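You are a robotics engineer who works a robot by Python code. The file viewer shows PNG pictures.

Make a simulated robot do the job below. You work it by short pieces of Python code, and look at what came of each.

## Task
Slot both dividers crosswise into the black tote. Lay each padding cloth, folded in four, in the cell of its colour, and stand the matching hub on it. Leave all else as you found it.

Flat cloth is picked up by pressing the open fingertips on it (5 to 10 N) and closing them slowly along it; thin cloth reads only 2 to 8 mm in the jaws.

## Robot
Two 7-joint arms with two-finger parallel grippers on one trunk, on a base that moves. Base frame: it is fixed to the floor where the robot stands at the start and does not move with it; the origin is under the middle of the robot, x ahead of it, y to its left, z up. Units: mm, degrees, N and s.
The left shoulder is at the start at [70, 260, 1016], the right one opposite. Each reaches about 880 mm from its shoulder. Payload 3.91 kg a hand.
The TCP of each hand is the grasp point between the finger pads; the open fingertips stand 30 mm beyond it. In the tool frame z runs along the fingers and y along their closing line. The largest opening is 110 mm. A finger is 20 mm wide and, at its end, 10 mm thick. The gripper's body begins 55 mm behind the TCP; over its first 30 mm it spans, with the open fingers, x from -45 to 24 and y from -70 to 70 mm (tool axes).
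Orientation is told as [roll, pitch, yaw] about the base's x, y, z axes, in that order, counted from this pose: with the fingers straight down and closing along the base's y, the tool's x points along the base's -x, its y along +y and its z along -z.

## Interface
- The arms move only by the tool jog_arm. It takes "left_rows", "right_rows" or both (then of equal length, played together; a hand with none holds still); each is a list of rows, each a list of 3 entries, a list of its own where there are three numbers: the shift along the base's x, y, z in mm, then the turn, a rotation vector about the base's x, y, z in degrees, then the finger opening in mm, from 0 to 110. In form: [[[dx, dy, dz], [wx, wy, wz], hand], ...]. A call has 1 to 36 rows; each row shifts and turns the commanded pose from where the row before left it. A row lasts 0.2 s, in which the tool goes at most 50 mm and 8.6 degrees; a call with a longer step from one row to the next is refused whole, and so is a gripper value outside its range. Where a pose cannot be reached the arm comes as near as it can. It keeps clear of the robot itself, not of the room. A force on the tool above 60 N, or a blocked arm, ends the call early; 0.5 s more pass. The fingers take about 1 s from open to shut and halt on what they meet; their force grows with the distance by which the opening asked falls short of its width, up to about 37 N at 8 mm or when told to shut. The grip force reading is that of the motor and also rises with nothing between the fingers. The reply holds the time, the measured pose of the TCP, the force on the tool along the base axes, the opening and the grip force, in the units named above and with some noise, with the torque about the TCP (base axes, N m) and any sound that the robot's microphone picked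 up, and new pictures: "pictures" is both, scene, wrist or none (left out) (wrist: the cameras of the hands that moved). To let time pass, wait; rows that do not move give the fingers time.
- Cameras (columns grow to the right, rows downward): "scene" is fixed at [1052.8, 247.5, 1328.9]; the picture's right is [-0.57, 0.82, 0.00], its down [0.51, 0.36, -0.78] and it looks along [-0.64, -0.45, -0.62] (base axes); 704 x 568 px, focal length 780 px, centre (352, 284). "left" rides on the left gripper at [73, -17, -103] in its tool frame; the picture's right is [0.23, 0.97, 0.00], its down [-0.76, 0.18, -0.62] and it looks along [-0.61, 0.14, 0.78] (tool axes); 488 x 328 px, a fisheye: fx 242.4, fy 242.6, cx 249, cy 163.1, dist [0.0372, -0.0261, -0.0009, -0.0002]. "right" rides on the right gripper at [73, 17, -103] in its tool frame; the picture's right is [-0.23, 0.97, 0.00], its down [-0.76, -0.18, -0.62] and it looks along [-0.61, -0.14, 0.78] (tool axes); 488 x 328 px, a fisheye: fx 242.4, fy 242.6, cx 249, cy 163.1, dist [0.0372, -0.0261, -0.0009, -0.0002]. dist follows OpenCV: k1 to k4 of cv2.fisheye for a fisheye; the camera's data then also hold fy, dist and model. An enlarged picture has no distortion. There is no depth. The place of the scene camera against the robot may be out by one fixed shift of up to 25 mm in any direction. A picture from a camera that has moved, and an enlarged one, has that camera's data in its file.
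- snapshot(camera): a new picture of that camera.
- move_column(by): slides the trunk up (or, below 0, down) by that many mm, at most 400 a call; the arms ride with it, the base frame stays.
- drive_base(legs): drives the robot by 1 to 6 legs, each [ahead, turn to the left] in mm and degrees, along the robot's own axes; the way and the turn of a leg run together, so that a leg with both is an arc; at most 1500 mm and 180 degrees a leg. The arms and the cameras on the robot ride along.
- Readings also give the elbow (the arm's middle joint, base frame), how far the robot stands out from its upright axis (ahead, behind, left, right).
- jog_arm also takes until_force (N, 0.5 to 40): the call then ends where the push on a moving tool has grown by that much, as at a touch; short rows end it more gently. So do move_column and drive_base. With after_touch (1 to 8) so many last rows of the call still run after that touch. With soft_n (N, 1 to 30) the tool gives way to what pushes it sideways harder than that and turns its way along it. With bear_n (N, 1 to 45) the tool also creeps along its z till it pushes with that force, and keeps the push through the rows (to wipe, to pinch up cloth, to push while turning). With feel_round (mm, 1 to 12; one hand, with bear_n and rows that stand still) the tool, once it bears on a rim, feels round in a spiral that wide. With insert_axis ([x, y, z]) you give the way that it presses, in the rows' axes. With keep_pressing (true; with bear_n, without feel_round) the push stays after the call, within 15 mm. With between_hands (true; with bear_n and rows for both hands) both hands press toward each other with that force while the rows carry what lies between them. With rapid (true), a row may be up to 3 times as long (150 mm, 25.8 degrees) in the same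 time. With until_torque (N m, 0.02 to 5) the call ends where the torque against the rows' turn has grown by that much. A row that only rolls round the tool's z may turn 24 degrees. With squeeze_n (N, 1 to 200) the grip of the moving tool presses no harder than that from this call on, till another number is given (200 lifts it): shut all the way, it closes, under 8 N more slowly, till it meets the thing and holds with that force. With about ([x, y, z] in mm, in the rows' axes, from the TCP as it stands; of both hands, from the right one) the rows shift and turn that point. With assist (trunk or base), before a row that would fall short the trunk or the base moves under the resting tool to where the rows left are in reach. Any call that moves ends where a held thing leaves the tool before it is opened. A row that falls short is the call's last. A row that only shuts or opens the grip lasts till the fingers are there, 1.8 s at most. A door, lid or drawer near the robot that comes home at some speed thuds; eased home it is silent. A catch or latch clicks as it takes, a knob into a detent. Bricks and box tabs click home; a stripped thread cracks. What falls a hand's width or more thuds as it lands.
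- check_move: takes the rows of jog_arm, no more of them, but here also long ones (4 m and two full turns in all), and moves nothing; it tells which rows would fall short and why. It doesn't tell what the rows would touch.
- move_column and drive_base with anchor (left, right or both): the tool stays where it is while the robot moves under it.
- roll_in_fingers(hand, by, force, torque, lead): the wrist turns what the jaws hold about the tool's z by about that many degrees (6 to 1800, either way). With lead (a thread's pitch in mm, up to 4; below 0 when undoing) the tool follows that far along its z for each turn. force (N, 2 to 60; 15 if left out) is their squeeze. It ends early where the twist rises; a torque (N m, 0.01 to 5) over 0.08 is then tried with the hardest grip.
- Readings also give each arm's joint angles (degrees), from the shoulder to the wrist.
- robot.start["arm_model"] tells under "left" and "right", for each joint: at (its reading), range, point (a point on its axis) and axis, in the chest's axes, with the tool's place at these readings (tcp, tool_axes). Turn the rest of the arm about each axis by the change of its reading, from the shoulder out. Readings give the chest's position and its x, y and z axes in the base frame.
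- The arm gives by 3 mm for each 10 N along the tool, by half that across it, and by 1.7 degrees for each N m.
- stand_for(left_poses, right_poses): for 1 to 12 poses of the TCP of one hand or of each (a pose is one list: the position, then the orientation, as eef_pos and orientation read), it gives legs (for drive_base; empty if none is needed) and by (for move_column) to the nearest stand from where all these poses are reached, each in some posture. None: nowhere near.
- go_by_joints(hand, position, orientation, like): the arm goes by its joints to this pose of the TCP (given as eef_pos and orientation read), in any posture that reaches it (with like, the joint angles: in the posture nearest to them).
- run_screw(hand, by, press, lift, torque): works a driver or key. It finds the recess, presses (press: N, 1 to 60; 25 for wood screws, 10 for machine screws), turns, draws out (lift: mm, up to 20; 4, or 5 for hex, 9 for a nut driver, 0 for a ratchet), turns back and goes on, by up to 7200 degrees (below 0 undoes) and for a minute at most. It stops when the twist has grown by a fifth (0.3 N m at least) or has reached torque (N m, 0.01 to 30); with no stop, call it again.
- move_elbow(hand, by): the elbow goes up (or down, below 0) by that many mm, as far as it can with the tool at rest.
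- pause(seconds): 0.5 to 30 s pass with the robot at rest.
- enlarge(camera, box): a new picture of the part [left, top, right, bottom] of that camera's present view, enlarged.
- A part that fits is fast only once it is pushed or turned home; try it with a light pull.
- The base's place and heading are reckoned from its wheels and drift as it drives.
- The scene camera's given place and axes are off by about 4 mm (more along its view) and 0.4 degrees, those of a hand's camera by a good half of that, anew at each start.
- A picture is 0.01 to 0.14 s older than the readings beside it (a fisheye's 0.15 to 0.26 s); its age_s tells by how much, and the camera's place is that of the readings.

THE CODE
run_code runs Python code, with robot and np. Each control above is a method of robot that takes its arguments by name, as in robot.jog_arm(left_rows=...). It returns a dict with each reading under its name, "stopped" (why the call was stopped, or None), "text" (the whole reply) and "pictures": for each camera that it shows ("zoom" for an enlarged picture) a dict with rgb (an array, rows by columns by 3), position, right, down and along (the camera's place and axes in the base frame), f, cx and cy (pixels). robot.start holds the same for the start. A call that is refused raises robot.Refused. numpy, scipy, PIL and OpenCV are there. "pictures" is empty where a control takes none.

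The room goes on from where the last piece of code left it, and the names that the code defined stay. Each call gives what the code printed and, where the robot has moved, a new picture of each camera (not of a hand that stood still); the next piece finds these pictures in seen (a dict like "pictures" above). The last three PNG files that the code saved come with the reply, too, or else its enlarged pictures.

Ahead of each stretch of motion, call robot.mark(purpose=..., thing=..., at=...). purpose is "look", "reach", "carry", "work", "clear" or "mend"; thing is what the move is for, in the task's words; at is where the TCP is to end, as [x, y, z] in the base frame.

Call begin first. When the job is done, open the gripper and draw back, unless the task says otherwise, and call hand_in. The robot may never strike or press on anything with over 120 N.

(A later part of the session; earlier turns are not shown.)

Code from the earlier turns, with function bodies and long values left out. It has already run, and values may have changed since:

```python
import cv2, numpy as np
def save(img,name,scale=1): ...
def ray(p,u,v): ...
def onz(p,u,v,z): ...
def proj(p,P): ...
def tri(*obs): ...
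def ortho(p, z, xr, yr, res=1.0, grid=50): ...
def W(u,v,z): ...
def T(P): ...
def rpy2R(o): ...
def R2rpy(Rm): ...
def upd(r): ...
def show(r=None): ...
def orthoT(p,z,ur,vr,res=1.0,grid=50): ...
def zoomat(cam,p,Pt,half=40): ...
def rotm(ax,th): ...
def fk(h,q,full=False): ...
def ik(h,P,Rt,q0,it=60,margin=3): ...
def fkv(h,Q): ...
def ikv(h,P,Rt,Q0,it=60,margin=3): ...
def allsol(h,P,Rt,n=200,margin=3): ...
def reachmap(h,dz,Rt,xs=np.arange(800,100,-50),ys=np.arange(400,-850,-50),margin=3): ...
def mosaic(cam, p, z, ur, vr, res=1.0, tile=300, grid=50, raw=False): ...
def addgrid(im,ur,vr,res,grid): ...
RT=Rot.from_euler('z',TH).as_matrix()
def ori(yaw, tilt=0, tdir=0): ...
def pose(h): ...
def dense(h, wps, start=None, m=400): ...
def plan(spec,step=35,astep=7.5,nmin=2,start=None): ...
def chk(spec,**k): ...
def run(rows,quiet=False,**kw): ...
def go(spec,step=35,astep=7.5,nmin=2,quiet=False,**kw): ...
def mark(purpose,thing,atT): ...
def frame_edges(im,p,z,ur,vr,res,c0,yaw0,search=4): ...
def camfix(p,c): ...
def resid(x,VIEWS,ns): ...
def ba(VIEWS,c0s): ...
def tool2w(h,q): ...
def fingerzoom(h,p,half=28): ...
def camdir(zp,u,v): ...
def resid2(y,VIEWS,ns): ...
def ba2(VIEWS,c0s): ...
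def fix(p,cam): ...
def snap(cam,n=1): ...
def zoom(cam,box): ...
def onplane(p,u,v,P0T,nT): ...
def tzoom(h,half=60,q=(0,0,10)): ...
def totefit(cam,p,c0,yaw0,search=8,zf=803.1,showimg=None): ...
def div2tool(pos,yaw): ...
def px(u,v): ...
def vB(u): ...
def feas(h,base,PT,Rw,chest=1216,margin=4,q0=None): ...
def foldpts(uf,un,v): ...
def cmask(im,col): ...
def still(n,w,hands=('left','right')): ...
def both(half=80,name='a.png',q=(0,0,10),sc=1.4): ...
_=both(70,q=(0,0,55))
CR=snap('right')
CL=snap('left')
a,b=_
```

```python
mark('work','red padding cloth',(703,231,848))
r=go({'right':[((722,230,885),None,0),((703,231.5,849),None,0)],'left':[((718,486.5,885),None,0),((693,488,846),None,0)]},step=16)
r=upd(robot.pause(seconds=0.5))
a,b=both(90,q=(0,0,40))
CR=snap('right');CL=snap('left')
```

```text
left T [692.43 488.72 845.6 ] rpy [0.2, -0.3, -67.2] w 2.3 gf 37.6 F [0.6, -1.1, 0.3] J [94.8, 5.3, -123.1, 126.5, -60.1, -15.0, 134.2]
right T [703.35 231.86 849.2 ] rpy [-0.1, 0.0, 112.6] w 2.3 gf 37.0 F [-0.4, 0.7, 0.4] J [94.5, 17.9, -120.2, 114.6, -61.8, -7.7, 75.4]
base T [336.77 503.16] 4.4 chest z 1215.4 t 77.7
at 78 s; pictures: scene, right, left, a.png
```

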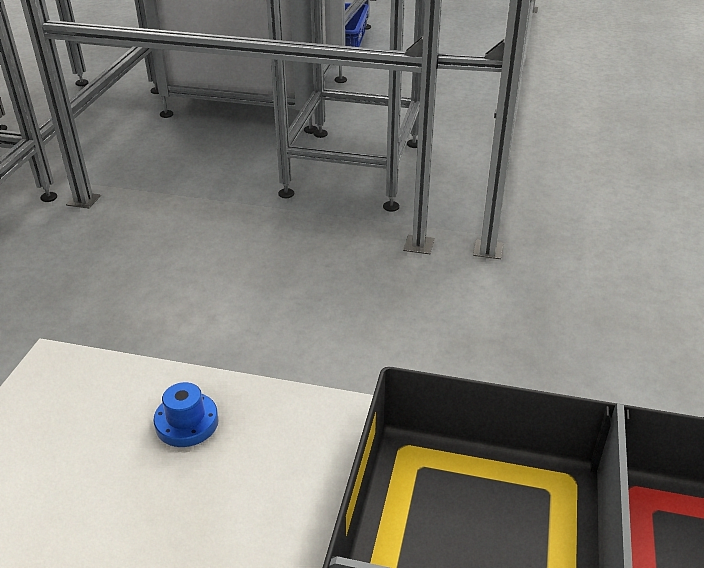

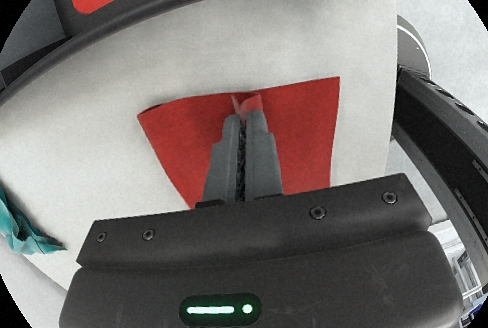

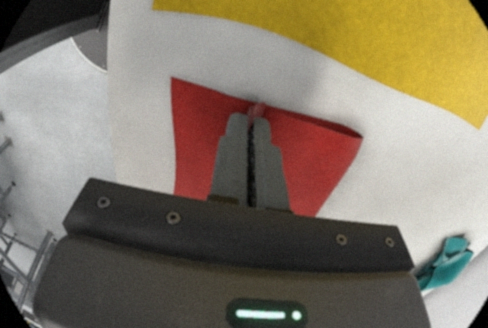

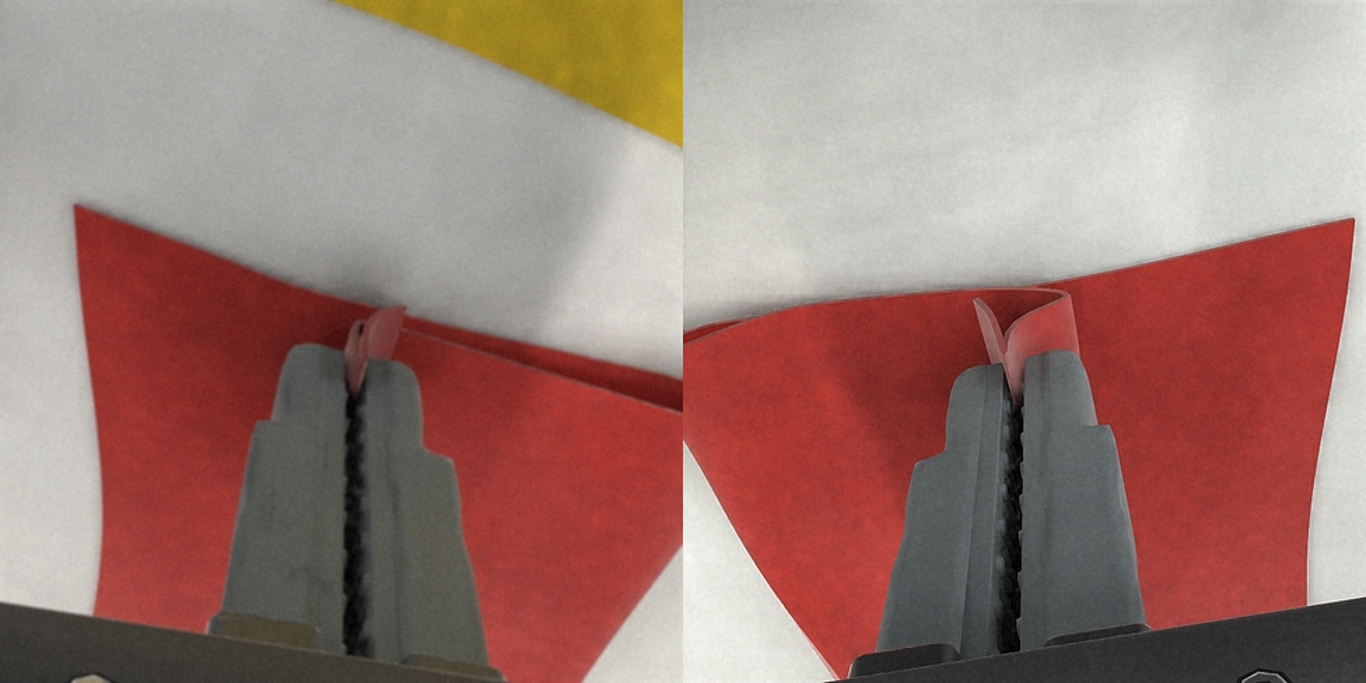

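```python
print('fold R',T(onz(CR,138,115,808)),'NR',T(onz(CR,339.5,76.5,801.5)),'fold L',T(onz(CL,362,137,808)),'NL',T(onz(CL,171,76,801.5)))
mark('clear','red padding cloth',(684,231,849))
pr,_r=pose('right');pl,_l=pose('left')
r=go({'right':[(pr+[-20,0,0],None,40)],'left':[(pl+[-20,0,0],None,40)]},nmin=4)
r=upd(robot.pause(seconds=0.5))
a,b=both(75,q=(0,0,40))
```

```text
fold R [778.27 212.09 808.  ] NR [637.38 216.14 801.5 ] fold L [776.75 500.22 808.  ] NL [637.61 507.31 801.5 ]
left T [673.  487.7 845.5] rpy [0.2, 0.3, -67.2] w 39.8 gf 0.2 F [0.0, 0.0, 0.2] J [94.2, 2.6, -122.9, 128.5, -61.2, -16.0, 138.9]
right T [683.26 231.11 849.  ] rpy [-0.2, 0.0, 112.6] w 40.6 gf 0.1 F [0.0, -0.1, 0.1] J [94.8, 18.5, -121.4, 118.8, -61.3, -9.9, 78.3]
base T [336.77 503.16] 4.4 chest z 1215.8 t 79.4
at 80 s; pictures: scene, right, left, a.png
```

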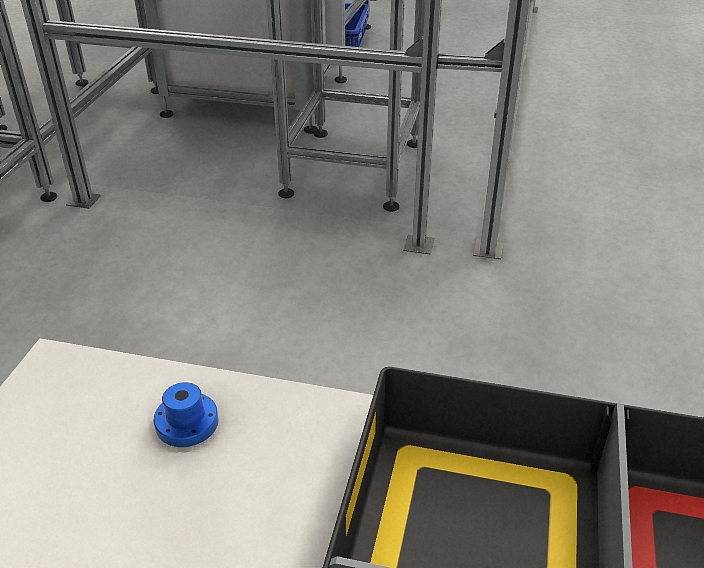

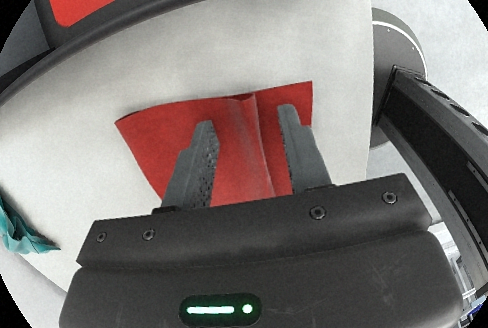

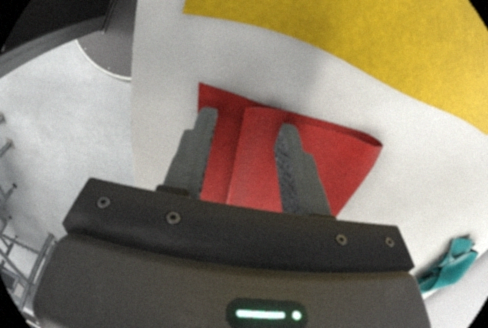

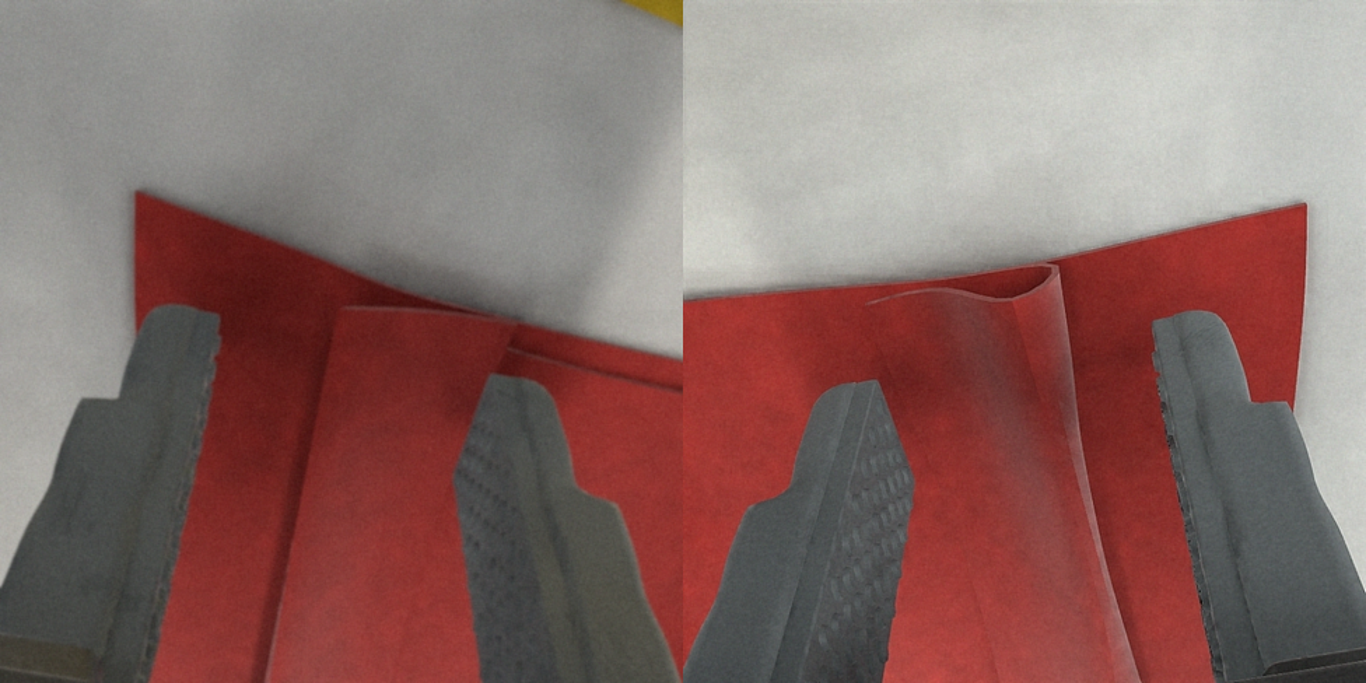

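```python
for nm,(u,v) in dict(edge=(865,305),crease=(1057,265),crease2=(1080,430),NR=(1307,203)).items(): print('R',nm,T(onz(b,(u-683)/1.4,v/1.4,805)))
for nm,(u,v) in dict(edge=(518,320),edge2=(495,370),crease=(343,308),crease2=(305,450),NL=(136,190)).items(): print('L',nm,T(onz(a,u/1.4,v/1.4,805)))
CR=snap('right');CL=snap('left')
m=mosaic('right',CR,805,(610,810),(190,350),0.25,200,raw=True);m2=mosaic('left',CL,805,(610,810),(370,530),0.25,200,raw=True)
def enh(im,g=2.0):
    f=im.astype(float);return np.clip((f-f.mean())*g+128,0,255).astype(np.uint8)
save(np.hstack([addgrid(enh(m2,1.6),(610,810),(370,530),0.25,20),addgrid(enh(m,1.6),(610,810),(190,350),0.25,20)]),'a.png')
```

```text
R edge [706.65 216.65 805.  ]
R crease [675.45 216.43 805.  ]
R crease2 [677.24 246.4  805.  ]
R NR [637.21 214.68 805.  ]
L edge [697.75 502.87 805.  ]
L edge2 [697.24 493.6  805.  ]
L crease [670.55 497.95 805.  ]
L crease2 [670.7  470.74 805.  ]
L NL [637.03 508.27 805.  ]
at 80 s; pictures: a.png
```

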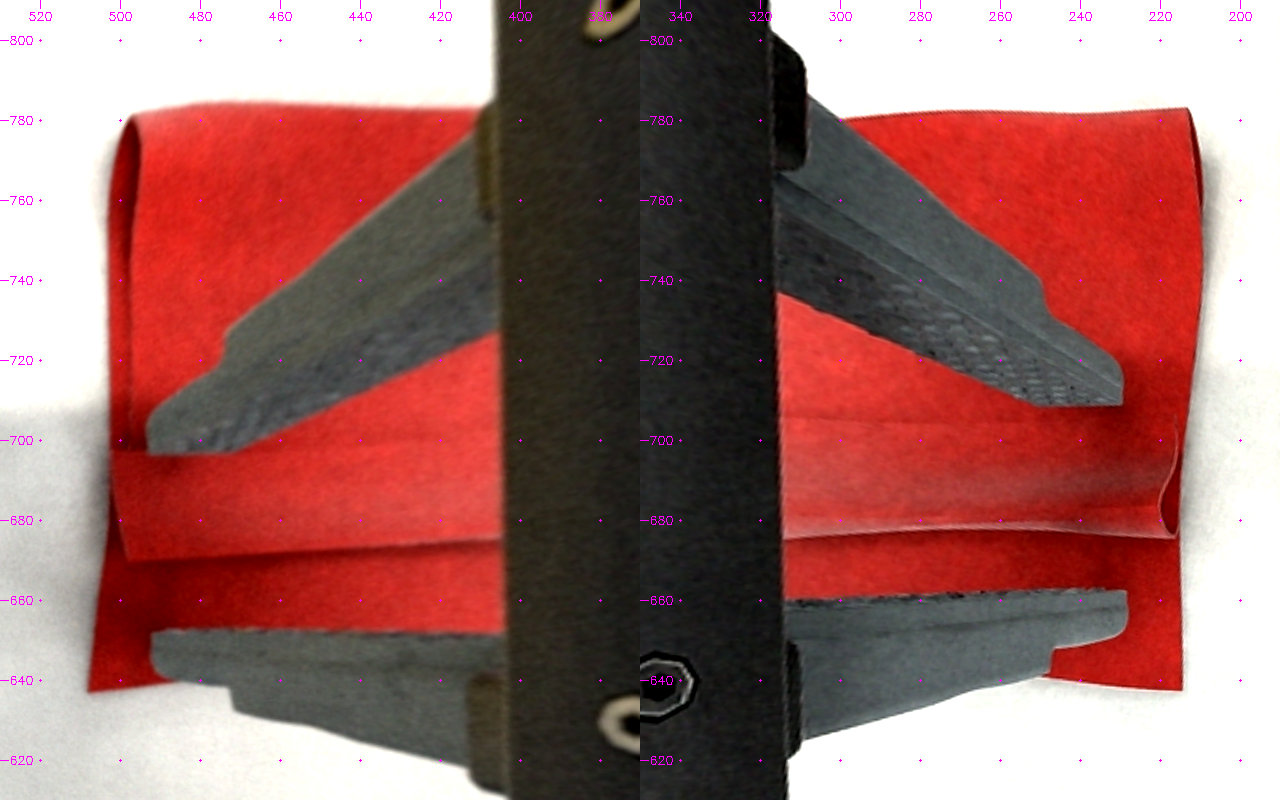

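```python
def zavg(cam,p,Pt,half,n=3):
    zs=[zoomat(cam,p,Pt,half) for i in range(n)];q=dict(zs[0]);q['rgb']=np.mean([z['rgb'].astype(float) for z in zs],0).astype(np.uint8);return q
a=zavg('left',CL,(685,497,805),26);b=zavg('right',CR,(691,220,805),26)
save(np.hstack([enh(a['rgb'],2.2),enh(b['rgb'],2.2)]),'a.png',1.4)
a=zavg('left',CL,(760,497,805),36);b=zavg('right',CR,(760,214,805),36)
save(np.hstack([enh(a['rgb'],1.8),enh(b['rgb'],1.8)]),'b.png',1.4)
```

```text
at 80 s; pictures: a.png, b.png
```

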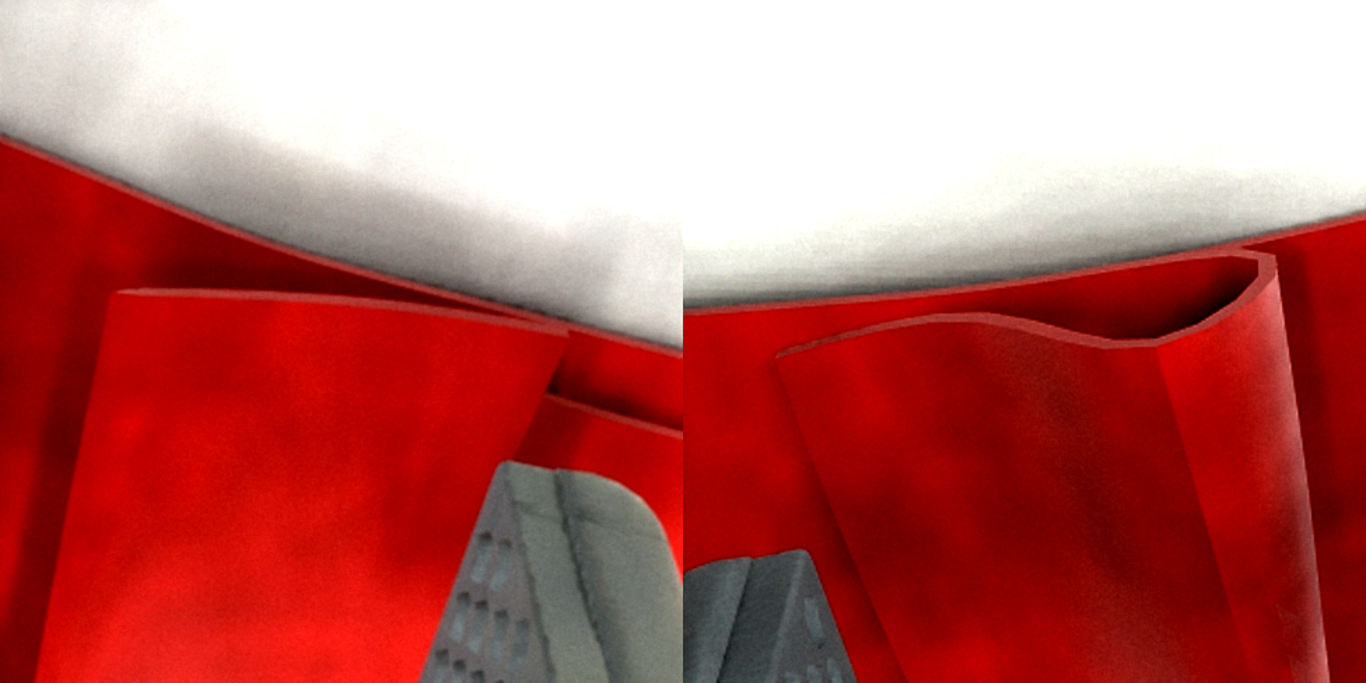

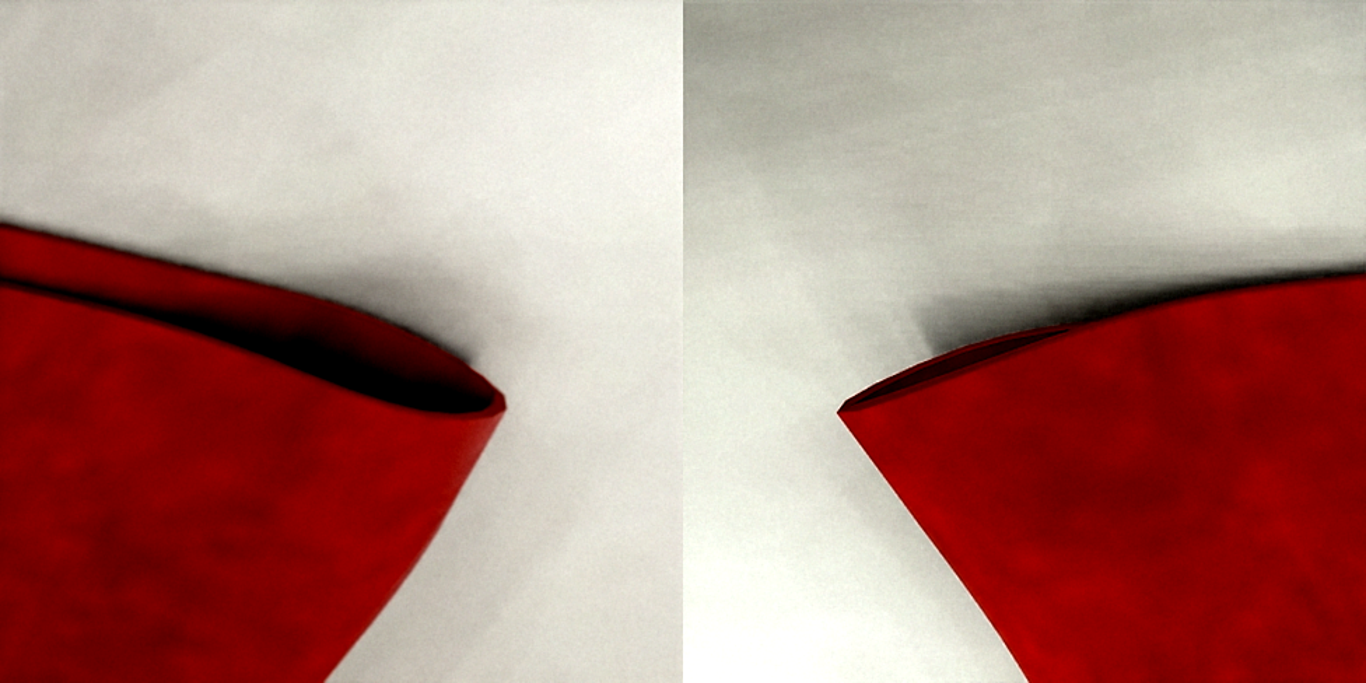

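```python
mark('mend','red padding cloth',(655,231,835))
r=go({'right':[((680,231,838),ori(91),40)],'left':[((673,487,838),ori(-89),40)]},nmin=2,quiet=True)
def trow(dT,w,rot=(0,0,0)): return [[float(x) for x in RT@np.array(dT,float)],[float(x) for x in RT@np.array(rot,float)],float(w)]
rows=[trow((0,0,0),40)]*3+[trow((-4,0,0),40)]*6
r=run({'left_rows':rows,'right_rows':rows},bear_n=1.5)
a,b=both(75,q=(0,0,40))
```

```text
left T [648.47 486.87 834.7 ] rpy [0.0, -0.2, -67.5] w 39.8 gf 0.1 F [-0.1, 0.0, 0.3] J [91.8, -0.4, -123.3, 130.1, -62.1, -19.4, 143.2]
right T [655.7  231.05 835.  ] rpy [-0.2, 0.0, 112.6] w 40.6 gf 0.2 F [0.1, -0.1, 0.4] J [92.5, 19.2, -122.4, 123.0, -61.5, -14.7, 81.2]
base T [336.77 503.16] 4.4 chest z 1215.8 t 83.0
at 83 s; pictures: scene, right, left, a.png
```

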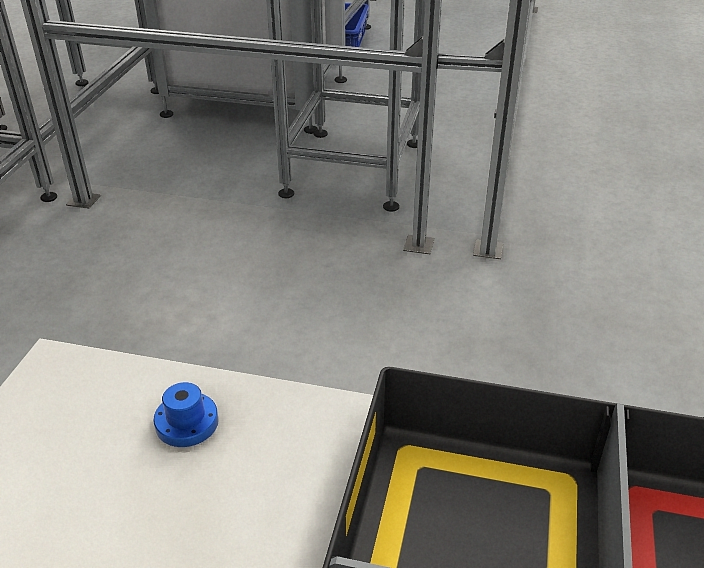

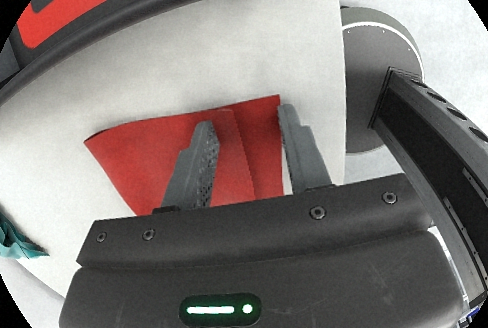

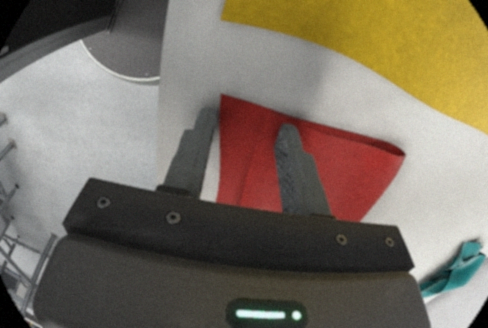

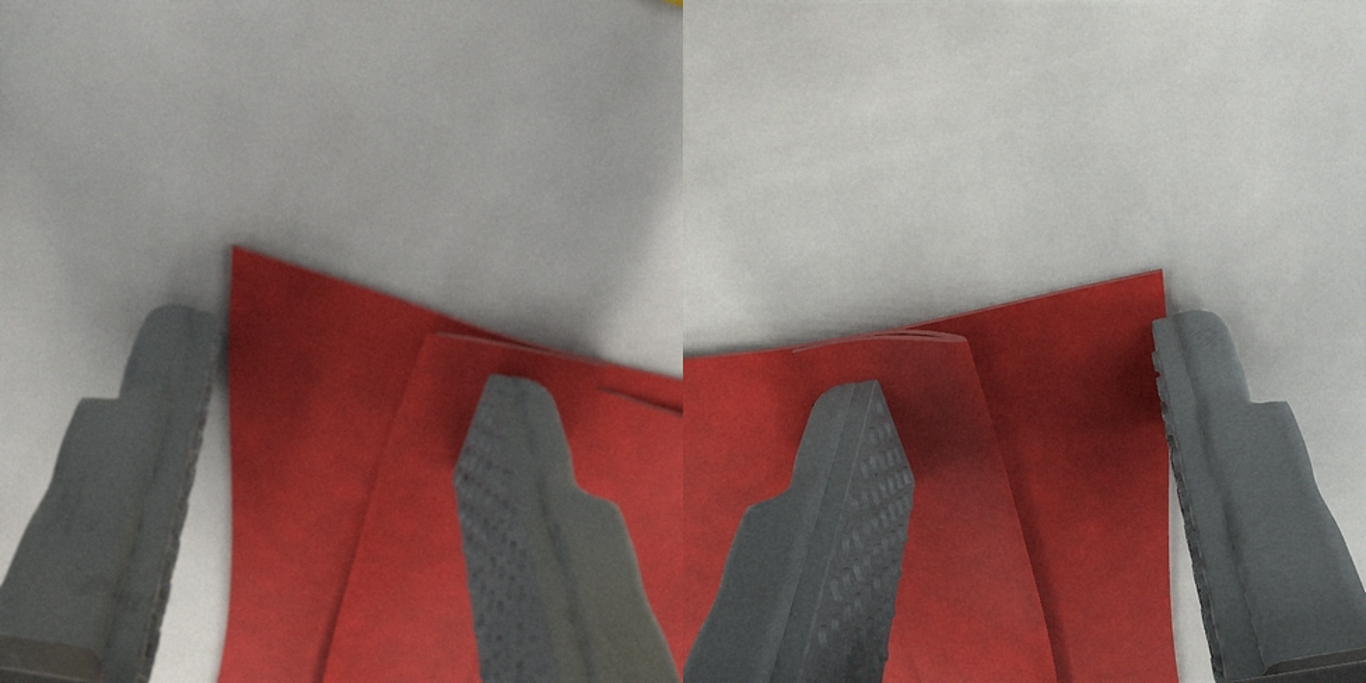

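```python
def pair(ur=(610,810),vl=(370,530),vr=(190,350),z=805,name='a.png',res=0.25,g=1.6):
    CR=snap('right');CL=snap('left')
    m=mosaic('right',CR,z,ur,vr,res,200,raw=True);m2=mosaic('left',CL,z,ur,vl,res,200,raw=True)
    save(np.hstack([addgrid(enh(m2,g),ur,vl,res,20),addgrid(enh(m,g),ur,vr,res,20)]),name)
pair()
CR=snap('right');CL=snap('left')
a=zavg('left',CL,(672,497,805),26);b=zavg('right',CR,(678,220,805),26)
save(np.hstack([enh(a['rgb'],2.2),enh(b['rgb'],2.2)]),'b.png',1.4)
```

```text
at 83 s; pictures: a.png, b.png
```

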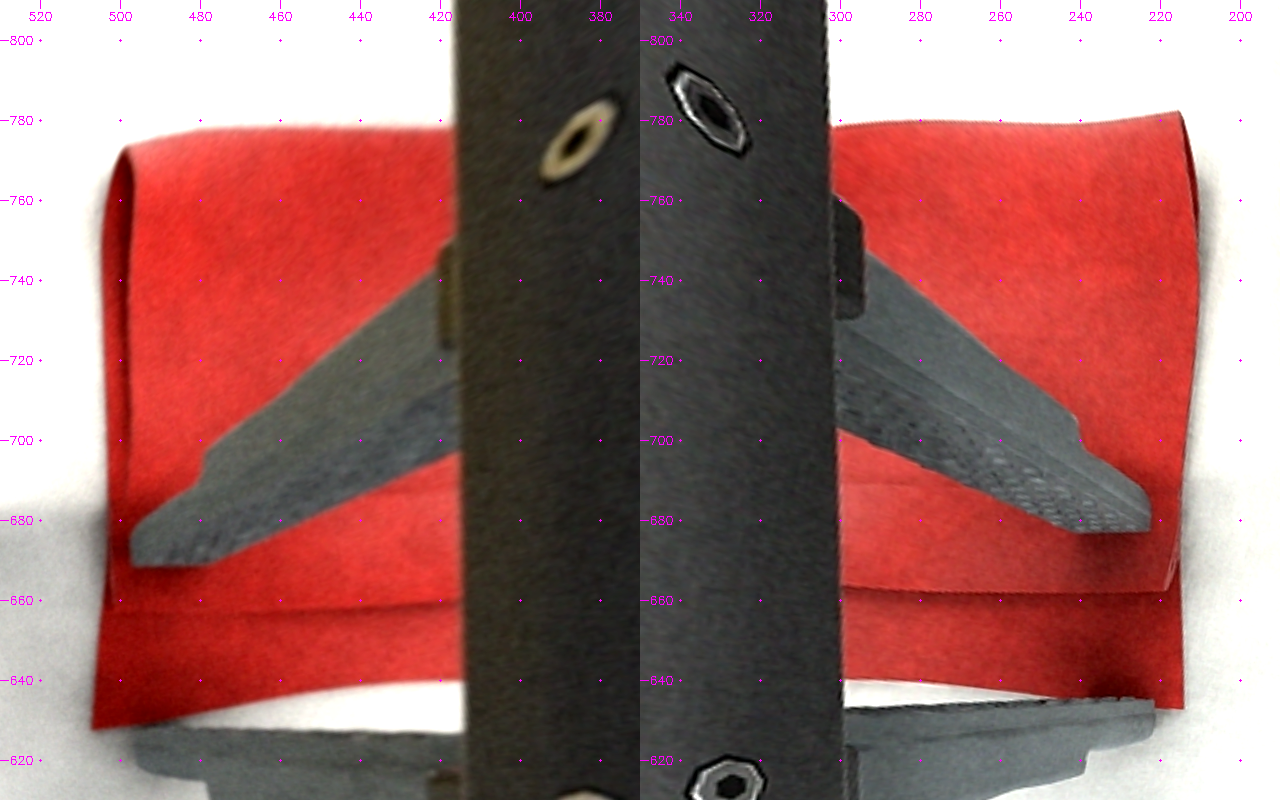

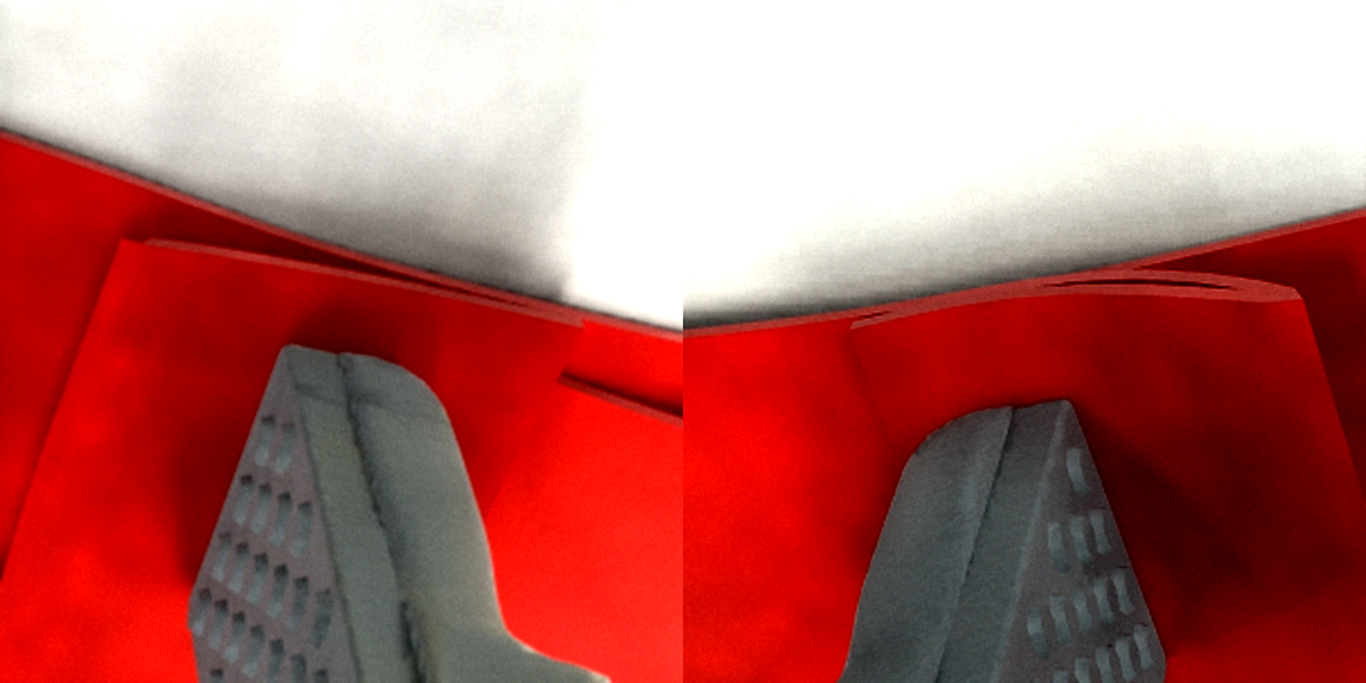

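```python
gR=np.array([754.,229,837]);gL=np.array([750.,483,837])
mark('mend','red padding cloth',gR)
r=go({'right':[((660,231,862),None,40),(gR+[-6,0,32],None,40),(gR,None,40)],'left':[((653,487,862),None,40),(gL+[-6,0,32],None,40),(gL,None,40)]},step=25,quiet=True)
r=run(still(0,[40,40,40,40,35,30,25,20,15,10,5,0,0]),bear_n=7)
a,b=both(75,q=(0,0,25))
```

```text
left T [748.87 482.94 832.6 ] rpy [-0.1, -0.6, -67.5] w 3.4 gf 36.8 F [-1.1, -0.8, 9.5] J [93.4, 10.4, -123.3, 115.8, -58.1, -10.7, 119.4]
right T [753.53 229.85 832.5 ] rpy [-0.1, 0.0, 112.8] w 1.8 gf 36.9 F [-0.5, 1.2, 5.4] J [92.5, 14.9, -120.9, 101.0, -59.8, -3.2, 66.2]
base T [336.77 503.16] 4.4 chest z 1217.5 t 89.4
at 89 s; pictures: scene, right, left, a.png
```

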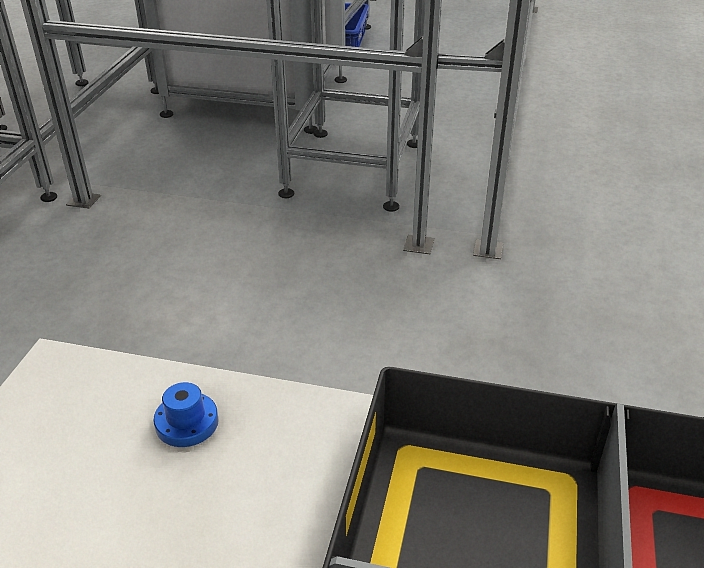

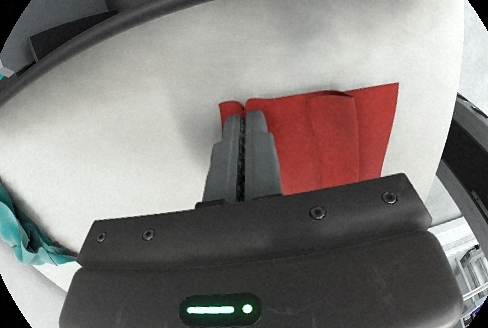

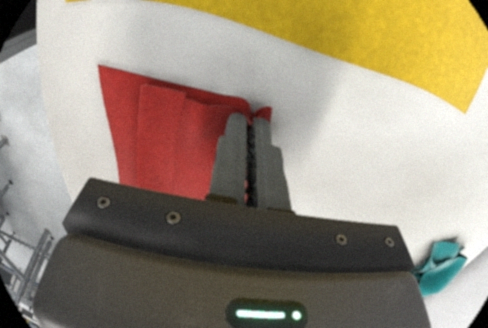

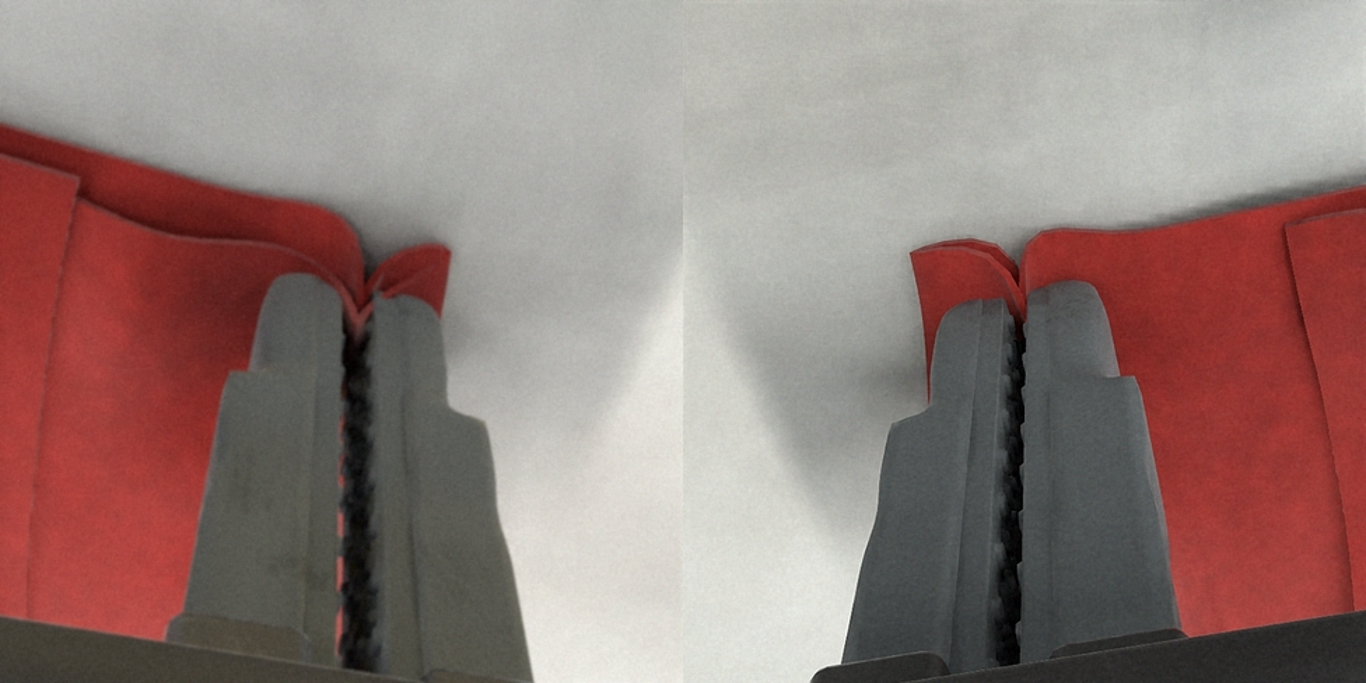

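```python
mark('mend','red padding cloth',(690,230,918))
r=go({'right':[((740,230,868),None,0),((690,230,918),None,0)],'left':[((736,483,868),None,0),((686,483,918),None,0)]},step=18)
r=upd(robot.pause(seconds=0.5))
a,b=both(70,q=(0,0,70))
```

```text
left T [687.1  483.94 915.7 ] rpy [-0.1, -0.4, -67.6] w 3.1 gf 36.6 F [-0.1, -0.1, 0.5] J [103.4, 6.0, -116.1, 132.7, -62.4, -6.3, 140.1]
right T [690.09 229.9  915.2 ] rpy [0.0, 0.0, 112.8] w 1.8 gf 36.7 F [0.0, 0.7, 0.3] J [101.6, 20.4, -115.5, 122.6, -66.2, -2.0, 81.0]
base T [336.77 503.16] 4.4 chest z 1217.1 t 91.3
at 93 s; pictures: scene, right, left, a.png
```

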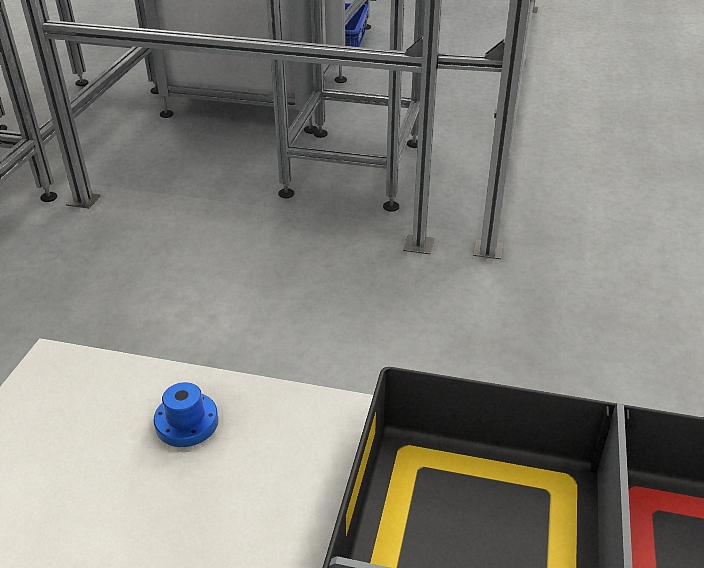

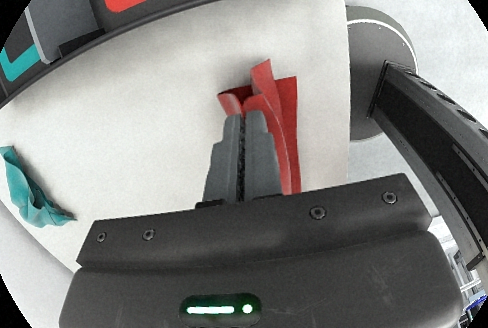

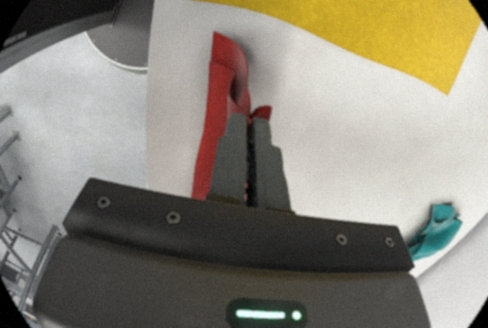

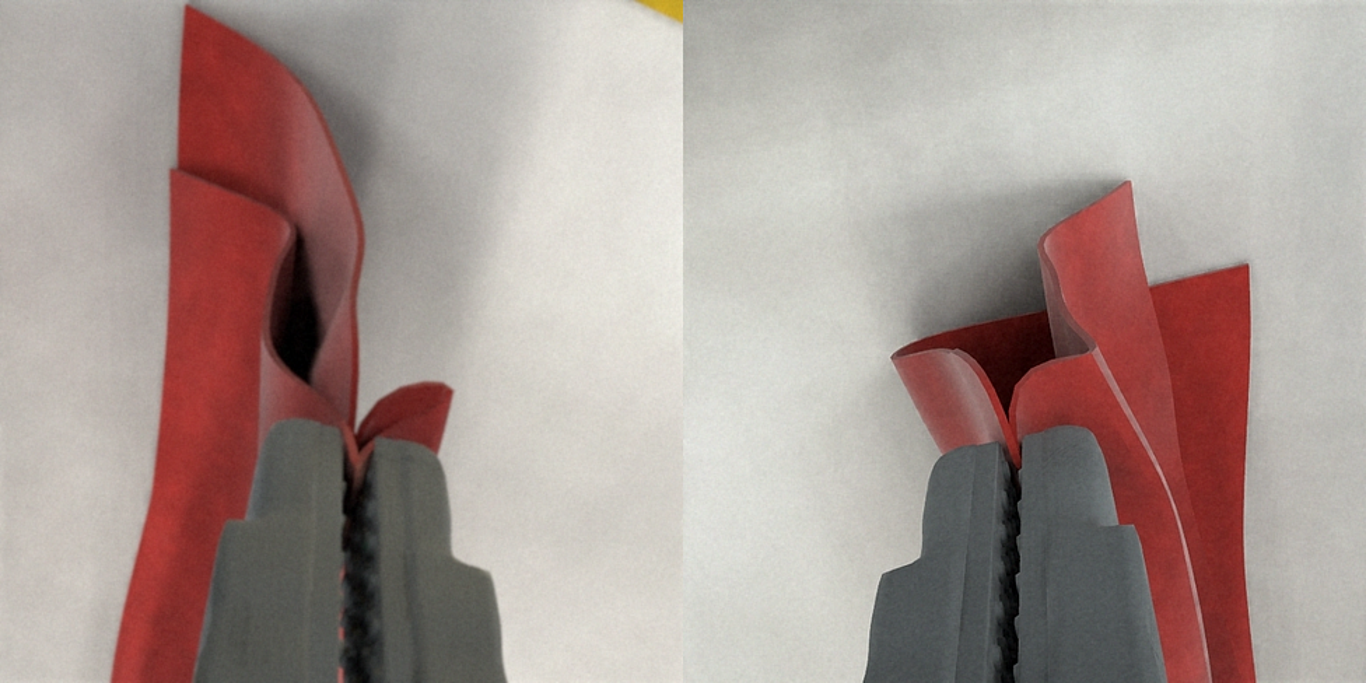

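```python
mark('mend','red padding cloth',(762,230,838))
r=go({'right':[((740,230,882),None,0),((762,230,855),None,0),((762,230,838),None,0)],'left':[((736,484,882),None,0),((758,484,855),None,0),((758,484,838),None,0)]},step=15)
r=upd(robot.pause(seconds=0.5))
a,b=both(100,q=(0,0,30))
```

```text
left T [758.23 483.75 838.2 ] rpy [-0.1, -0.4, -67.5] w 3.1 gf 36.7 F [0.5, -0.3, 0.1] J [94.3, 11.1, -123.0, 115.3, -58.4, -9.3, 118.4]
right T [762.31 229.49 837.7 ] rpy [0.0, 0.0, 112.8] w 1.8 gf 37.0 F [-0.3, 0.6, 0.6] J [92.5, 14.7, -119.5, 99.7, -61.2, -2.2, 65.3]
base T [336.77 503.16] 4.4 chest z 1217.2 t 95.3
at 96 s; pictures: scene, right, left, a.png
```

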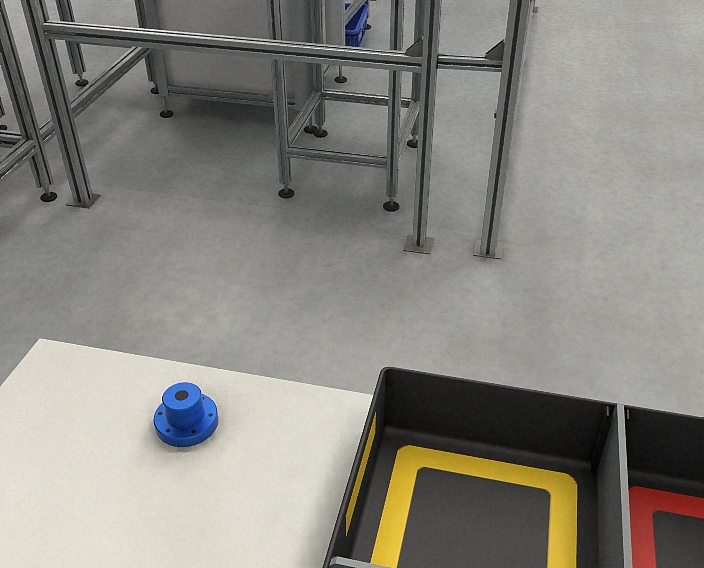

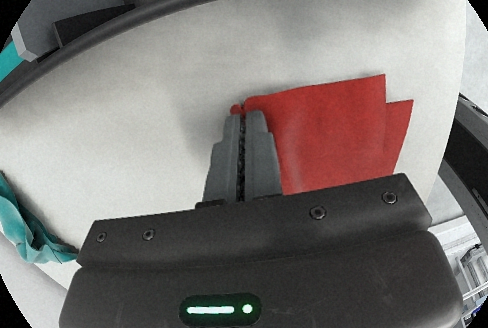

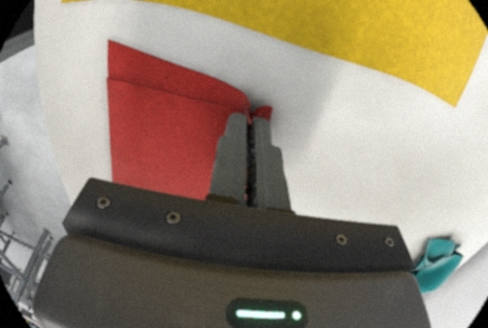

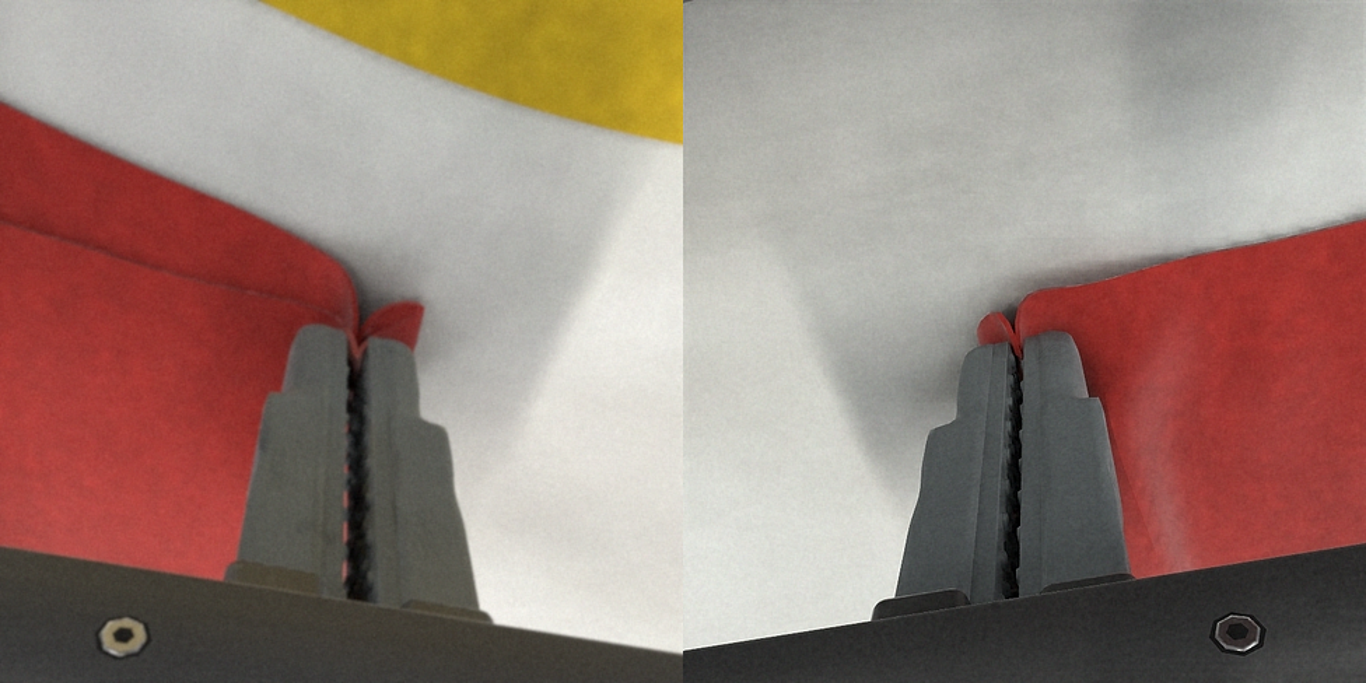

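```python
pair(ur=(600,800),vl=(390,550),vr=(180,340),z=803)
```

```text
at 96 s; pictures: a.png
```

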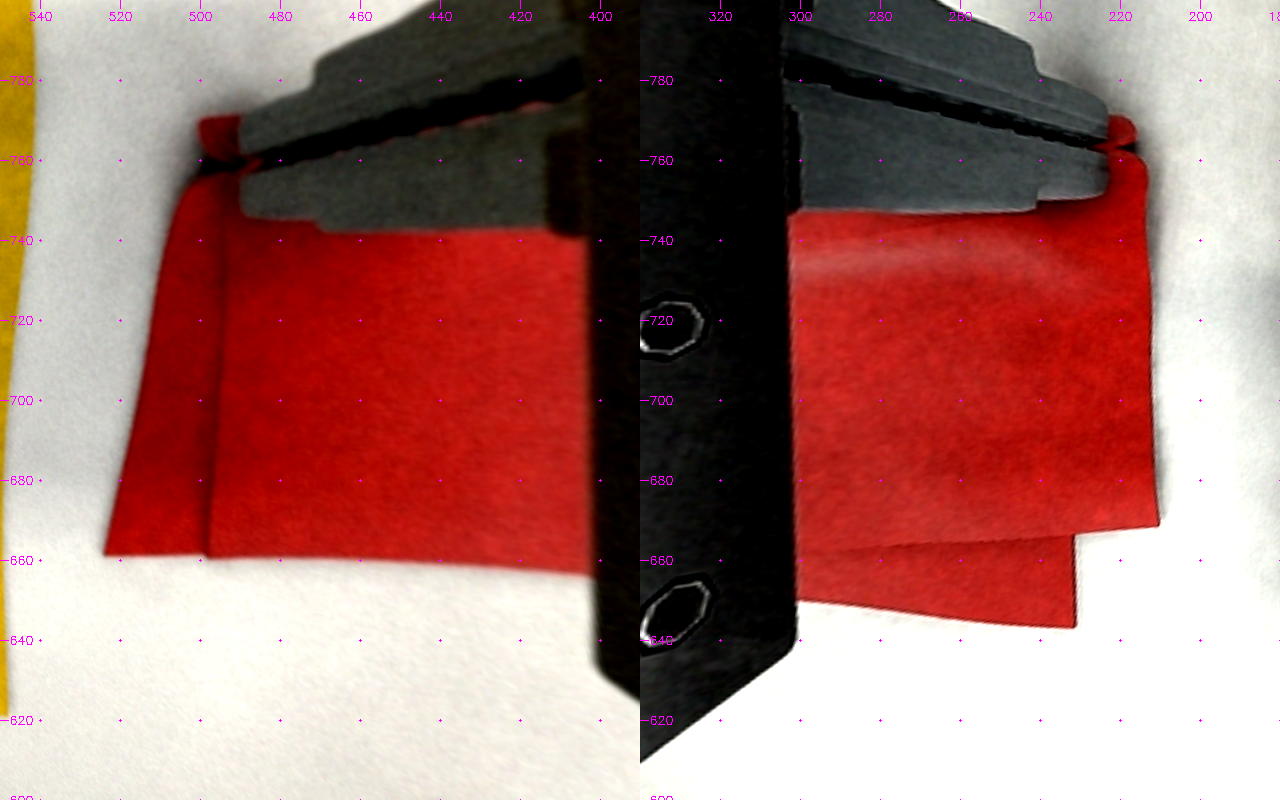

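```python
mark('mend','red padding cloth',(781,230,834))
rows=[trow((0,0,0),0)]*3+[trow((2.4,0,0),w) for w in(7,12,17,22,27,32,36,40)]
r=run({'left_rows':rows,'right_rows':rows},bear_n=3)
r=upd(robot.pause(seconds=0.5))
pair(ur=(620,820),vl=(390,550),vr=(180,340),z=803)
```

```text
left T [776.35 483.89 833.9 ] rpy [-0.2, -0.3, -67.6] w 40.3 gf 0.0 F [0.1, 0.1, 0.0] J [93.9, 12.1, -123.3, 111.7, -57.8, -7.8, 114.2]
right T [780.99 229.95 832.2 ] rpy [0.3, -0.1, 112.8] w 39.8 gf 0.0 F [-0.8, -0.2, 3.2] J [91.7, 13.1, -119.6, 94.1, -60.8, -0.1, 62.0]
base T [336.77 503.16] 4.4 chest z 1217.2 t 98.6
at 99 s; pictures: scene, right, left, a.png
```

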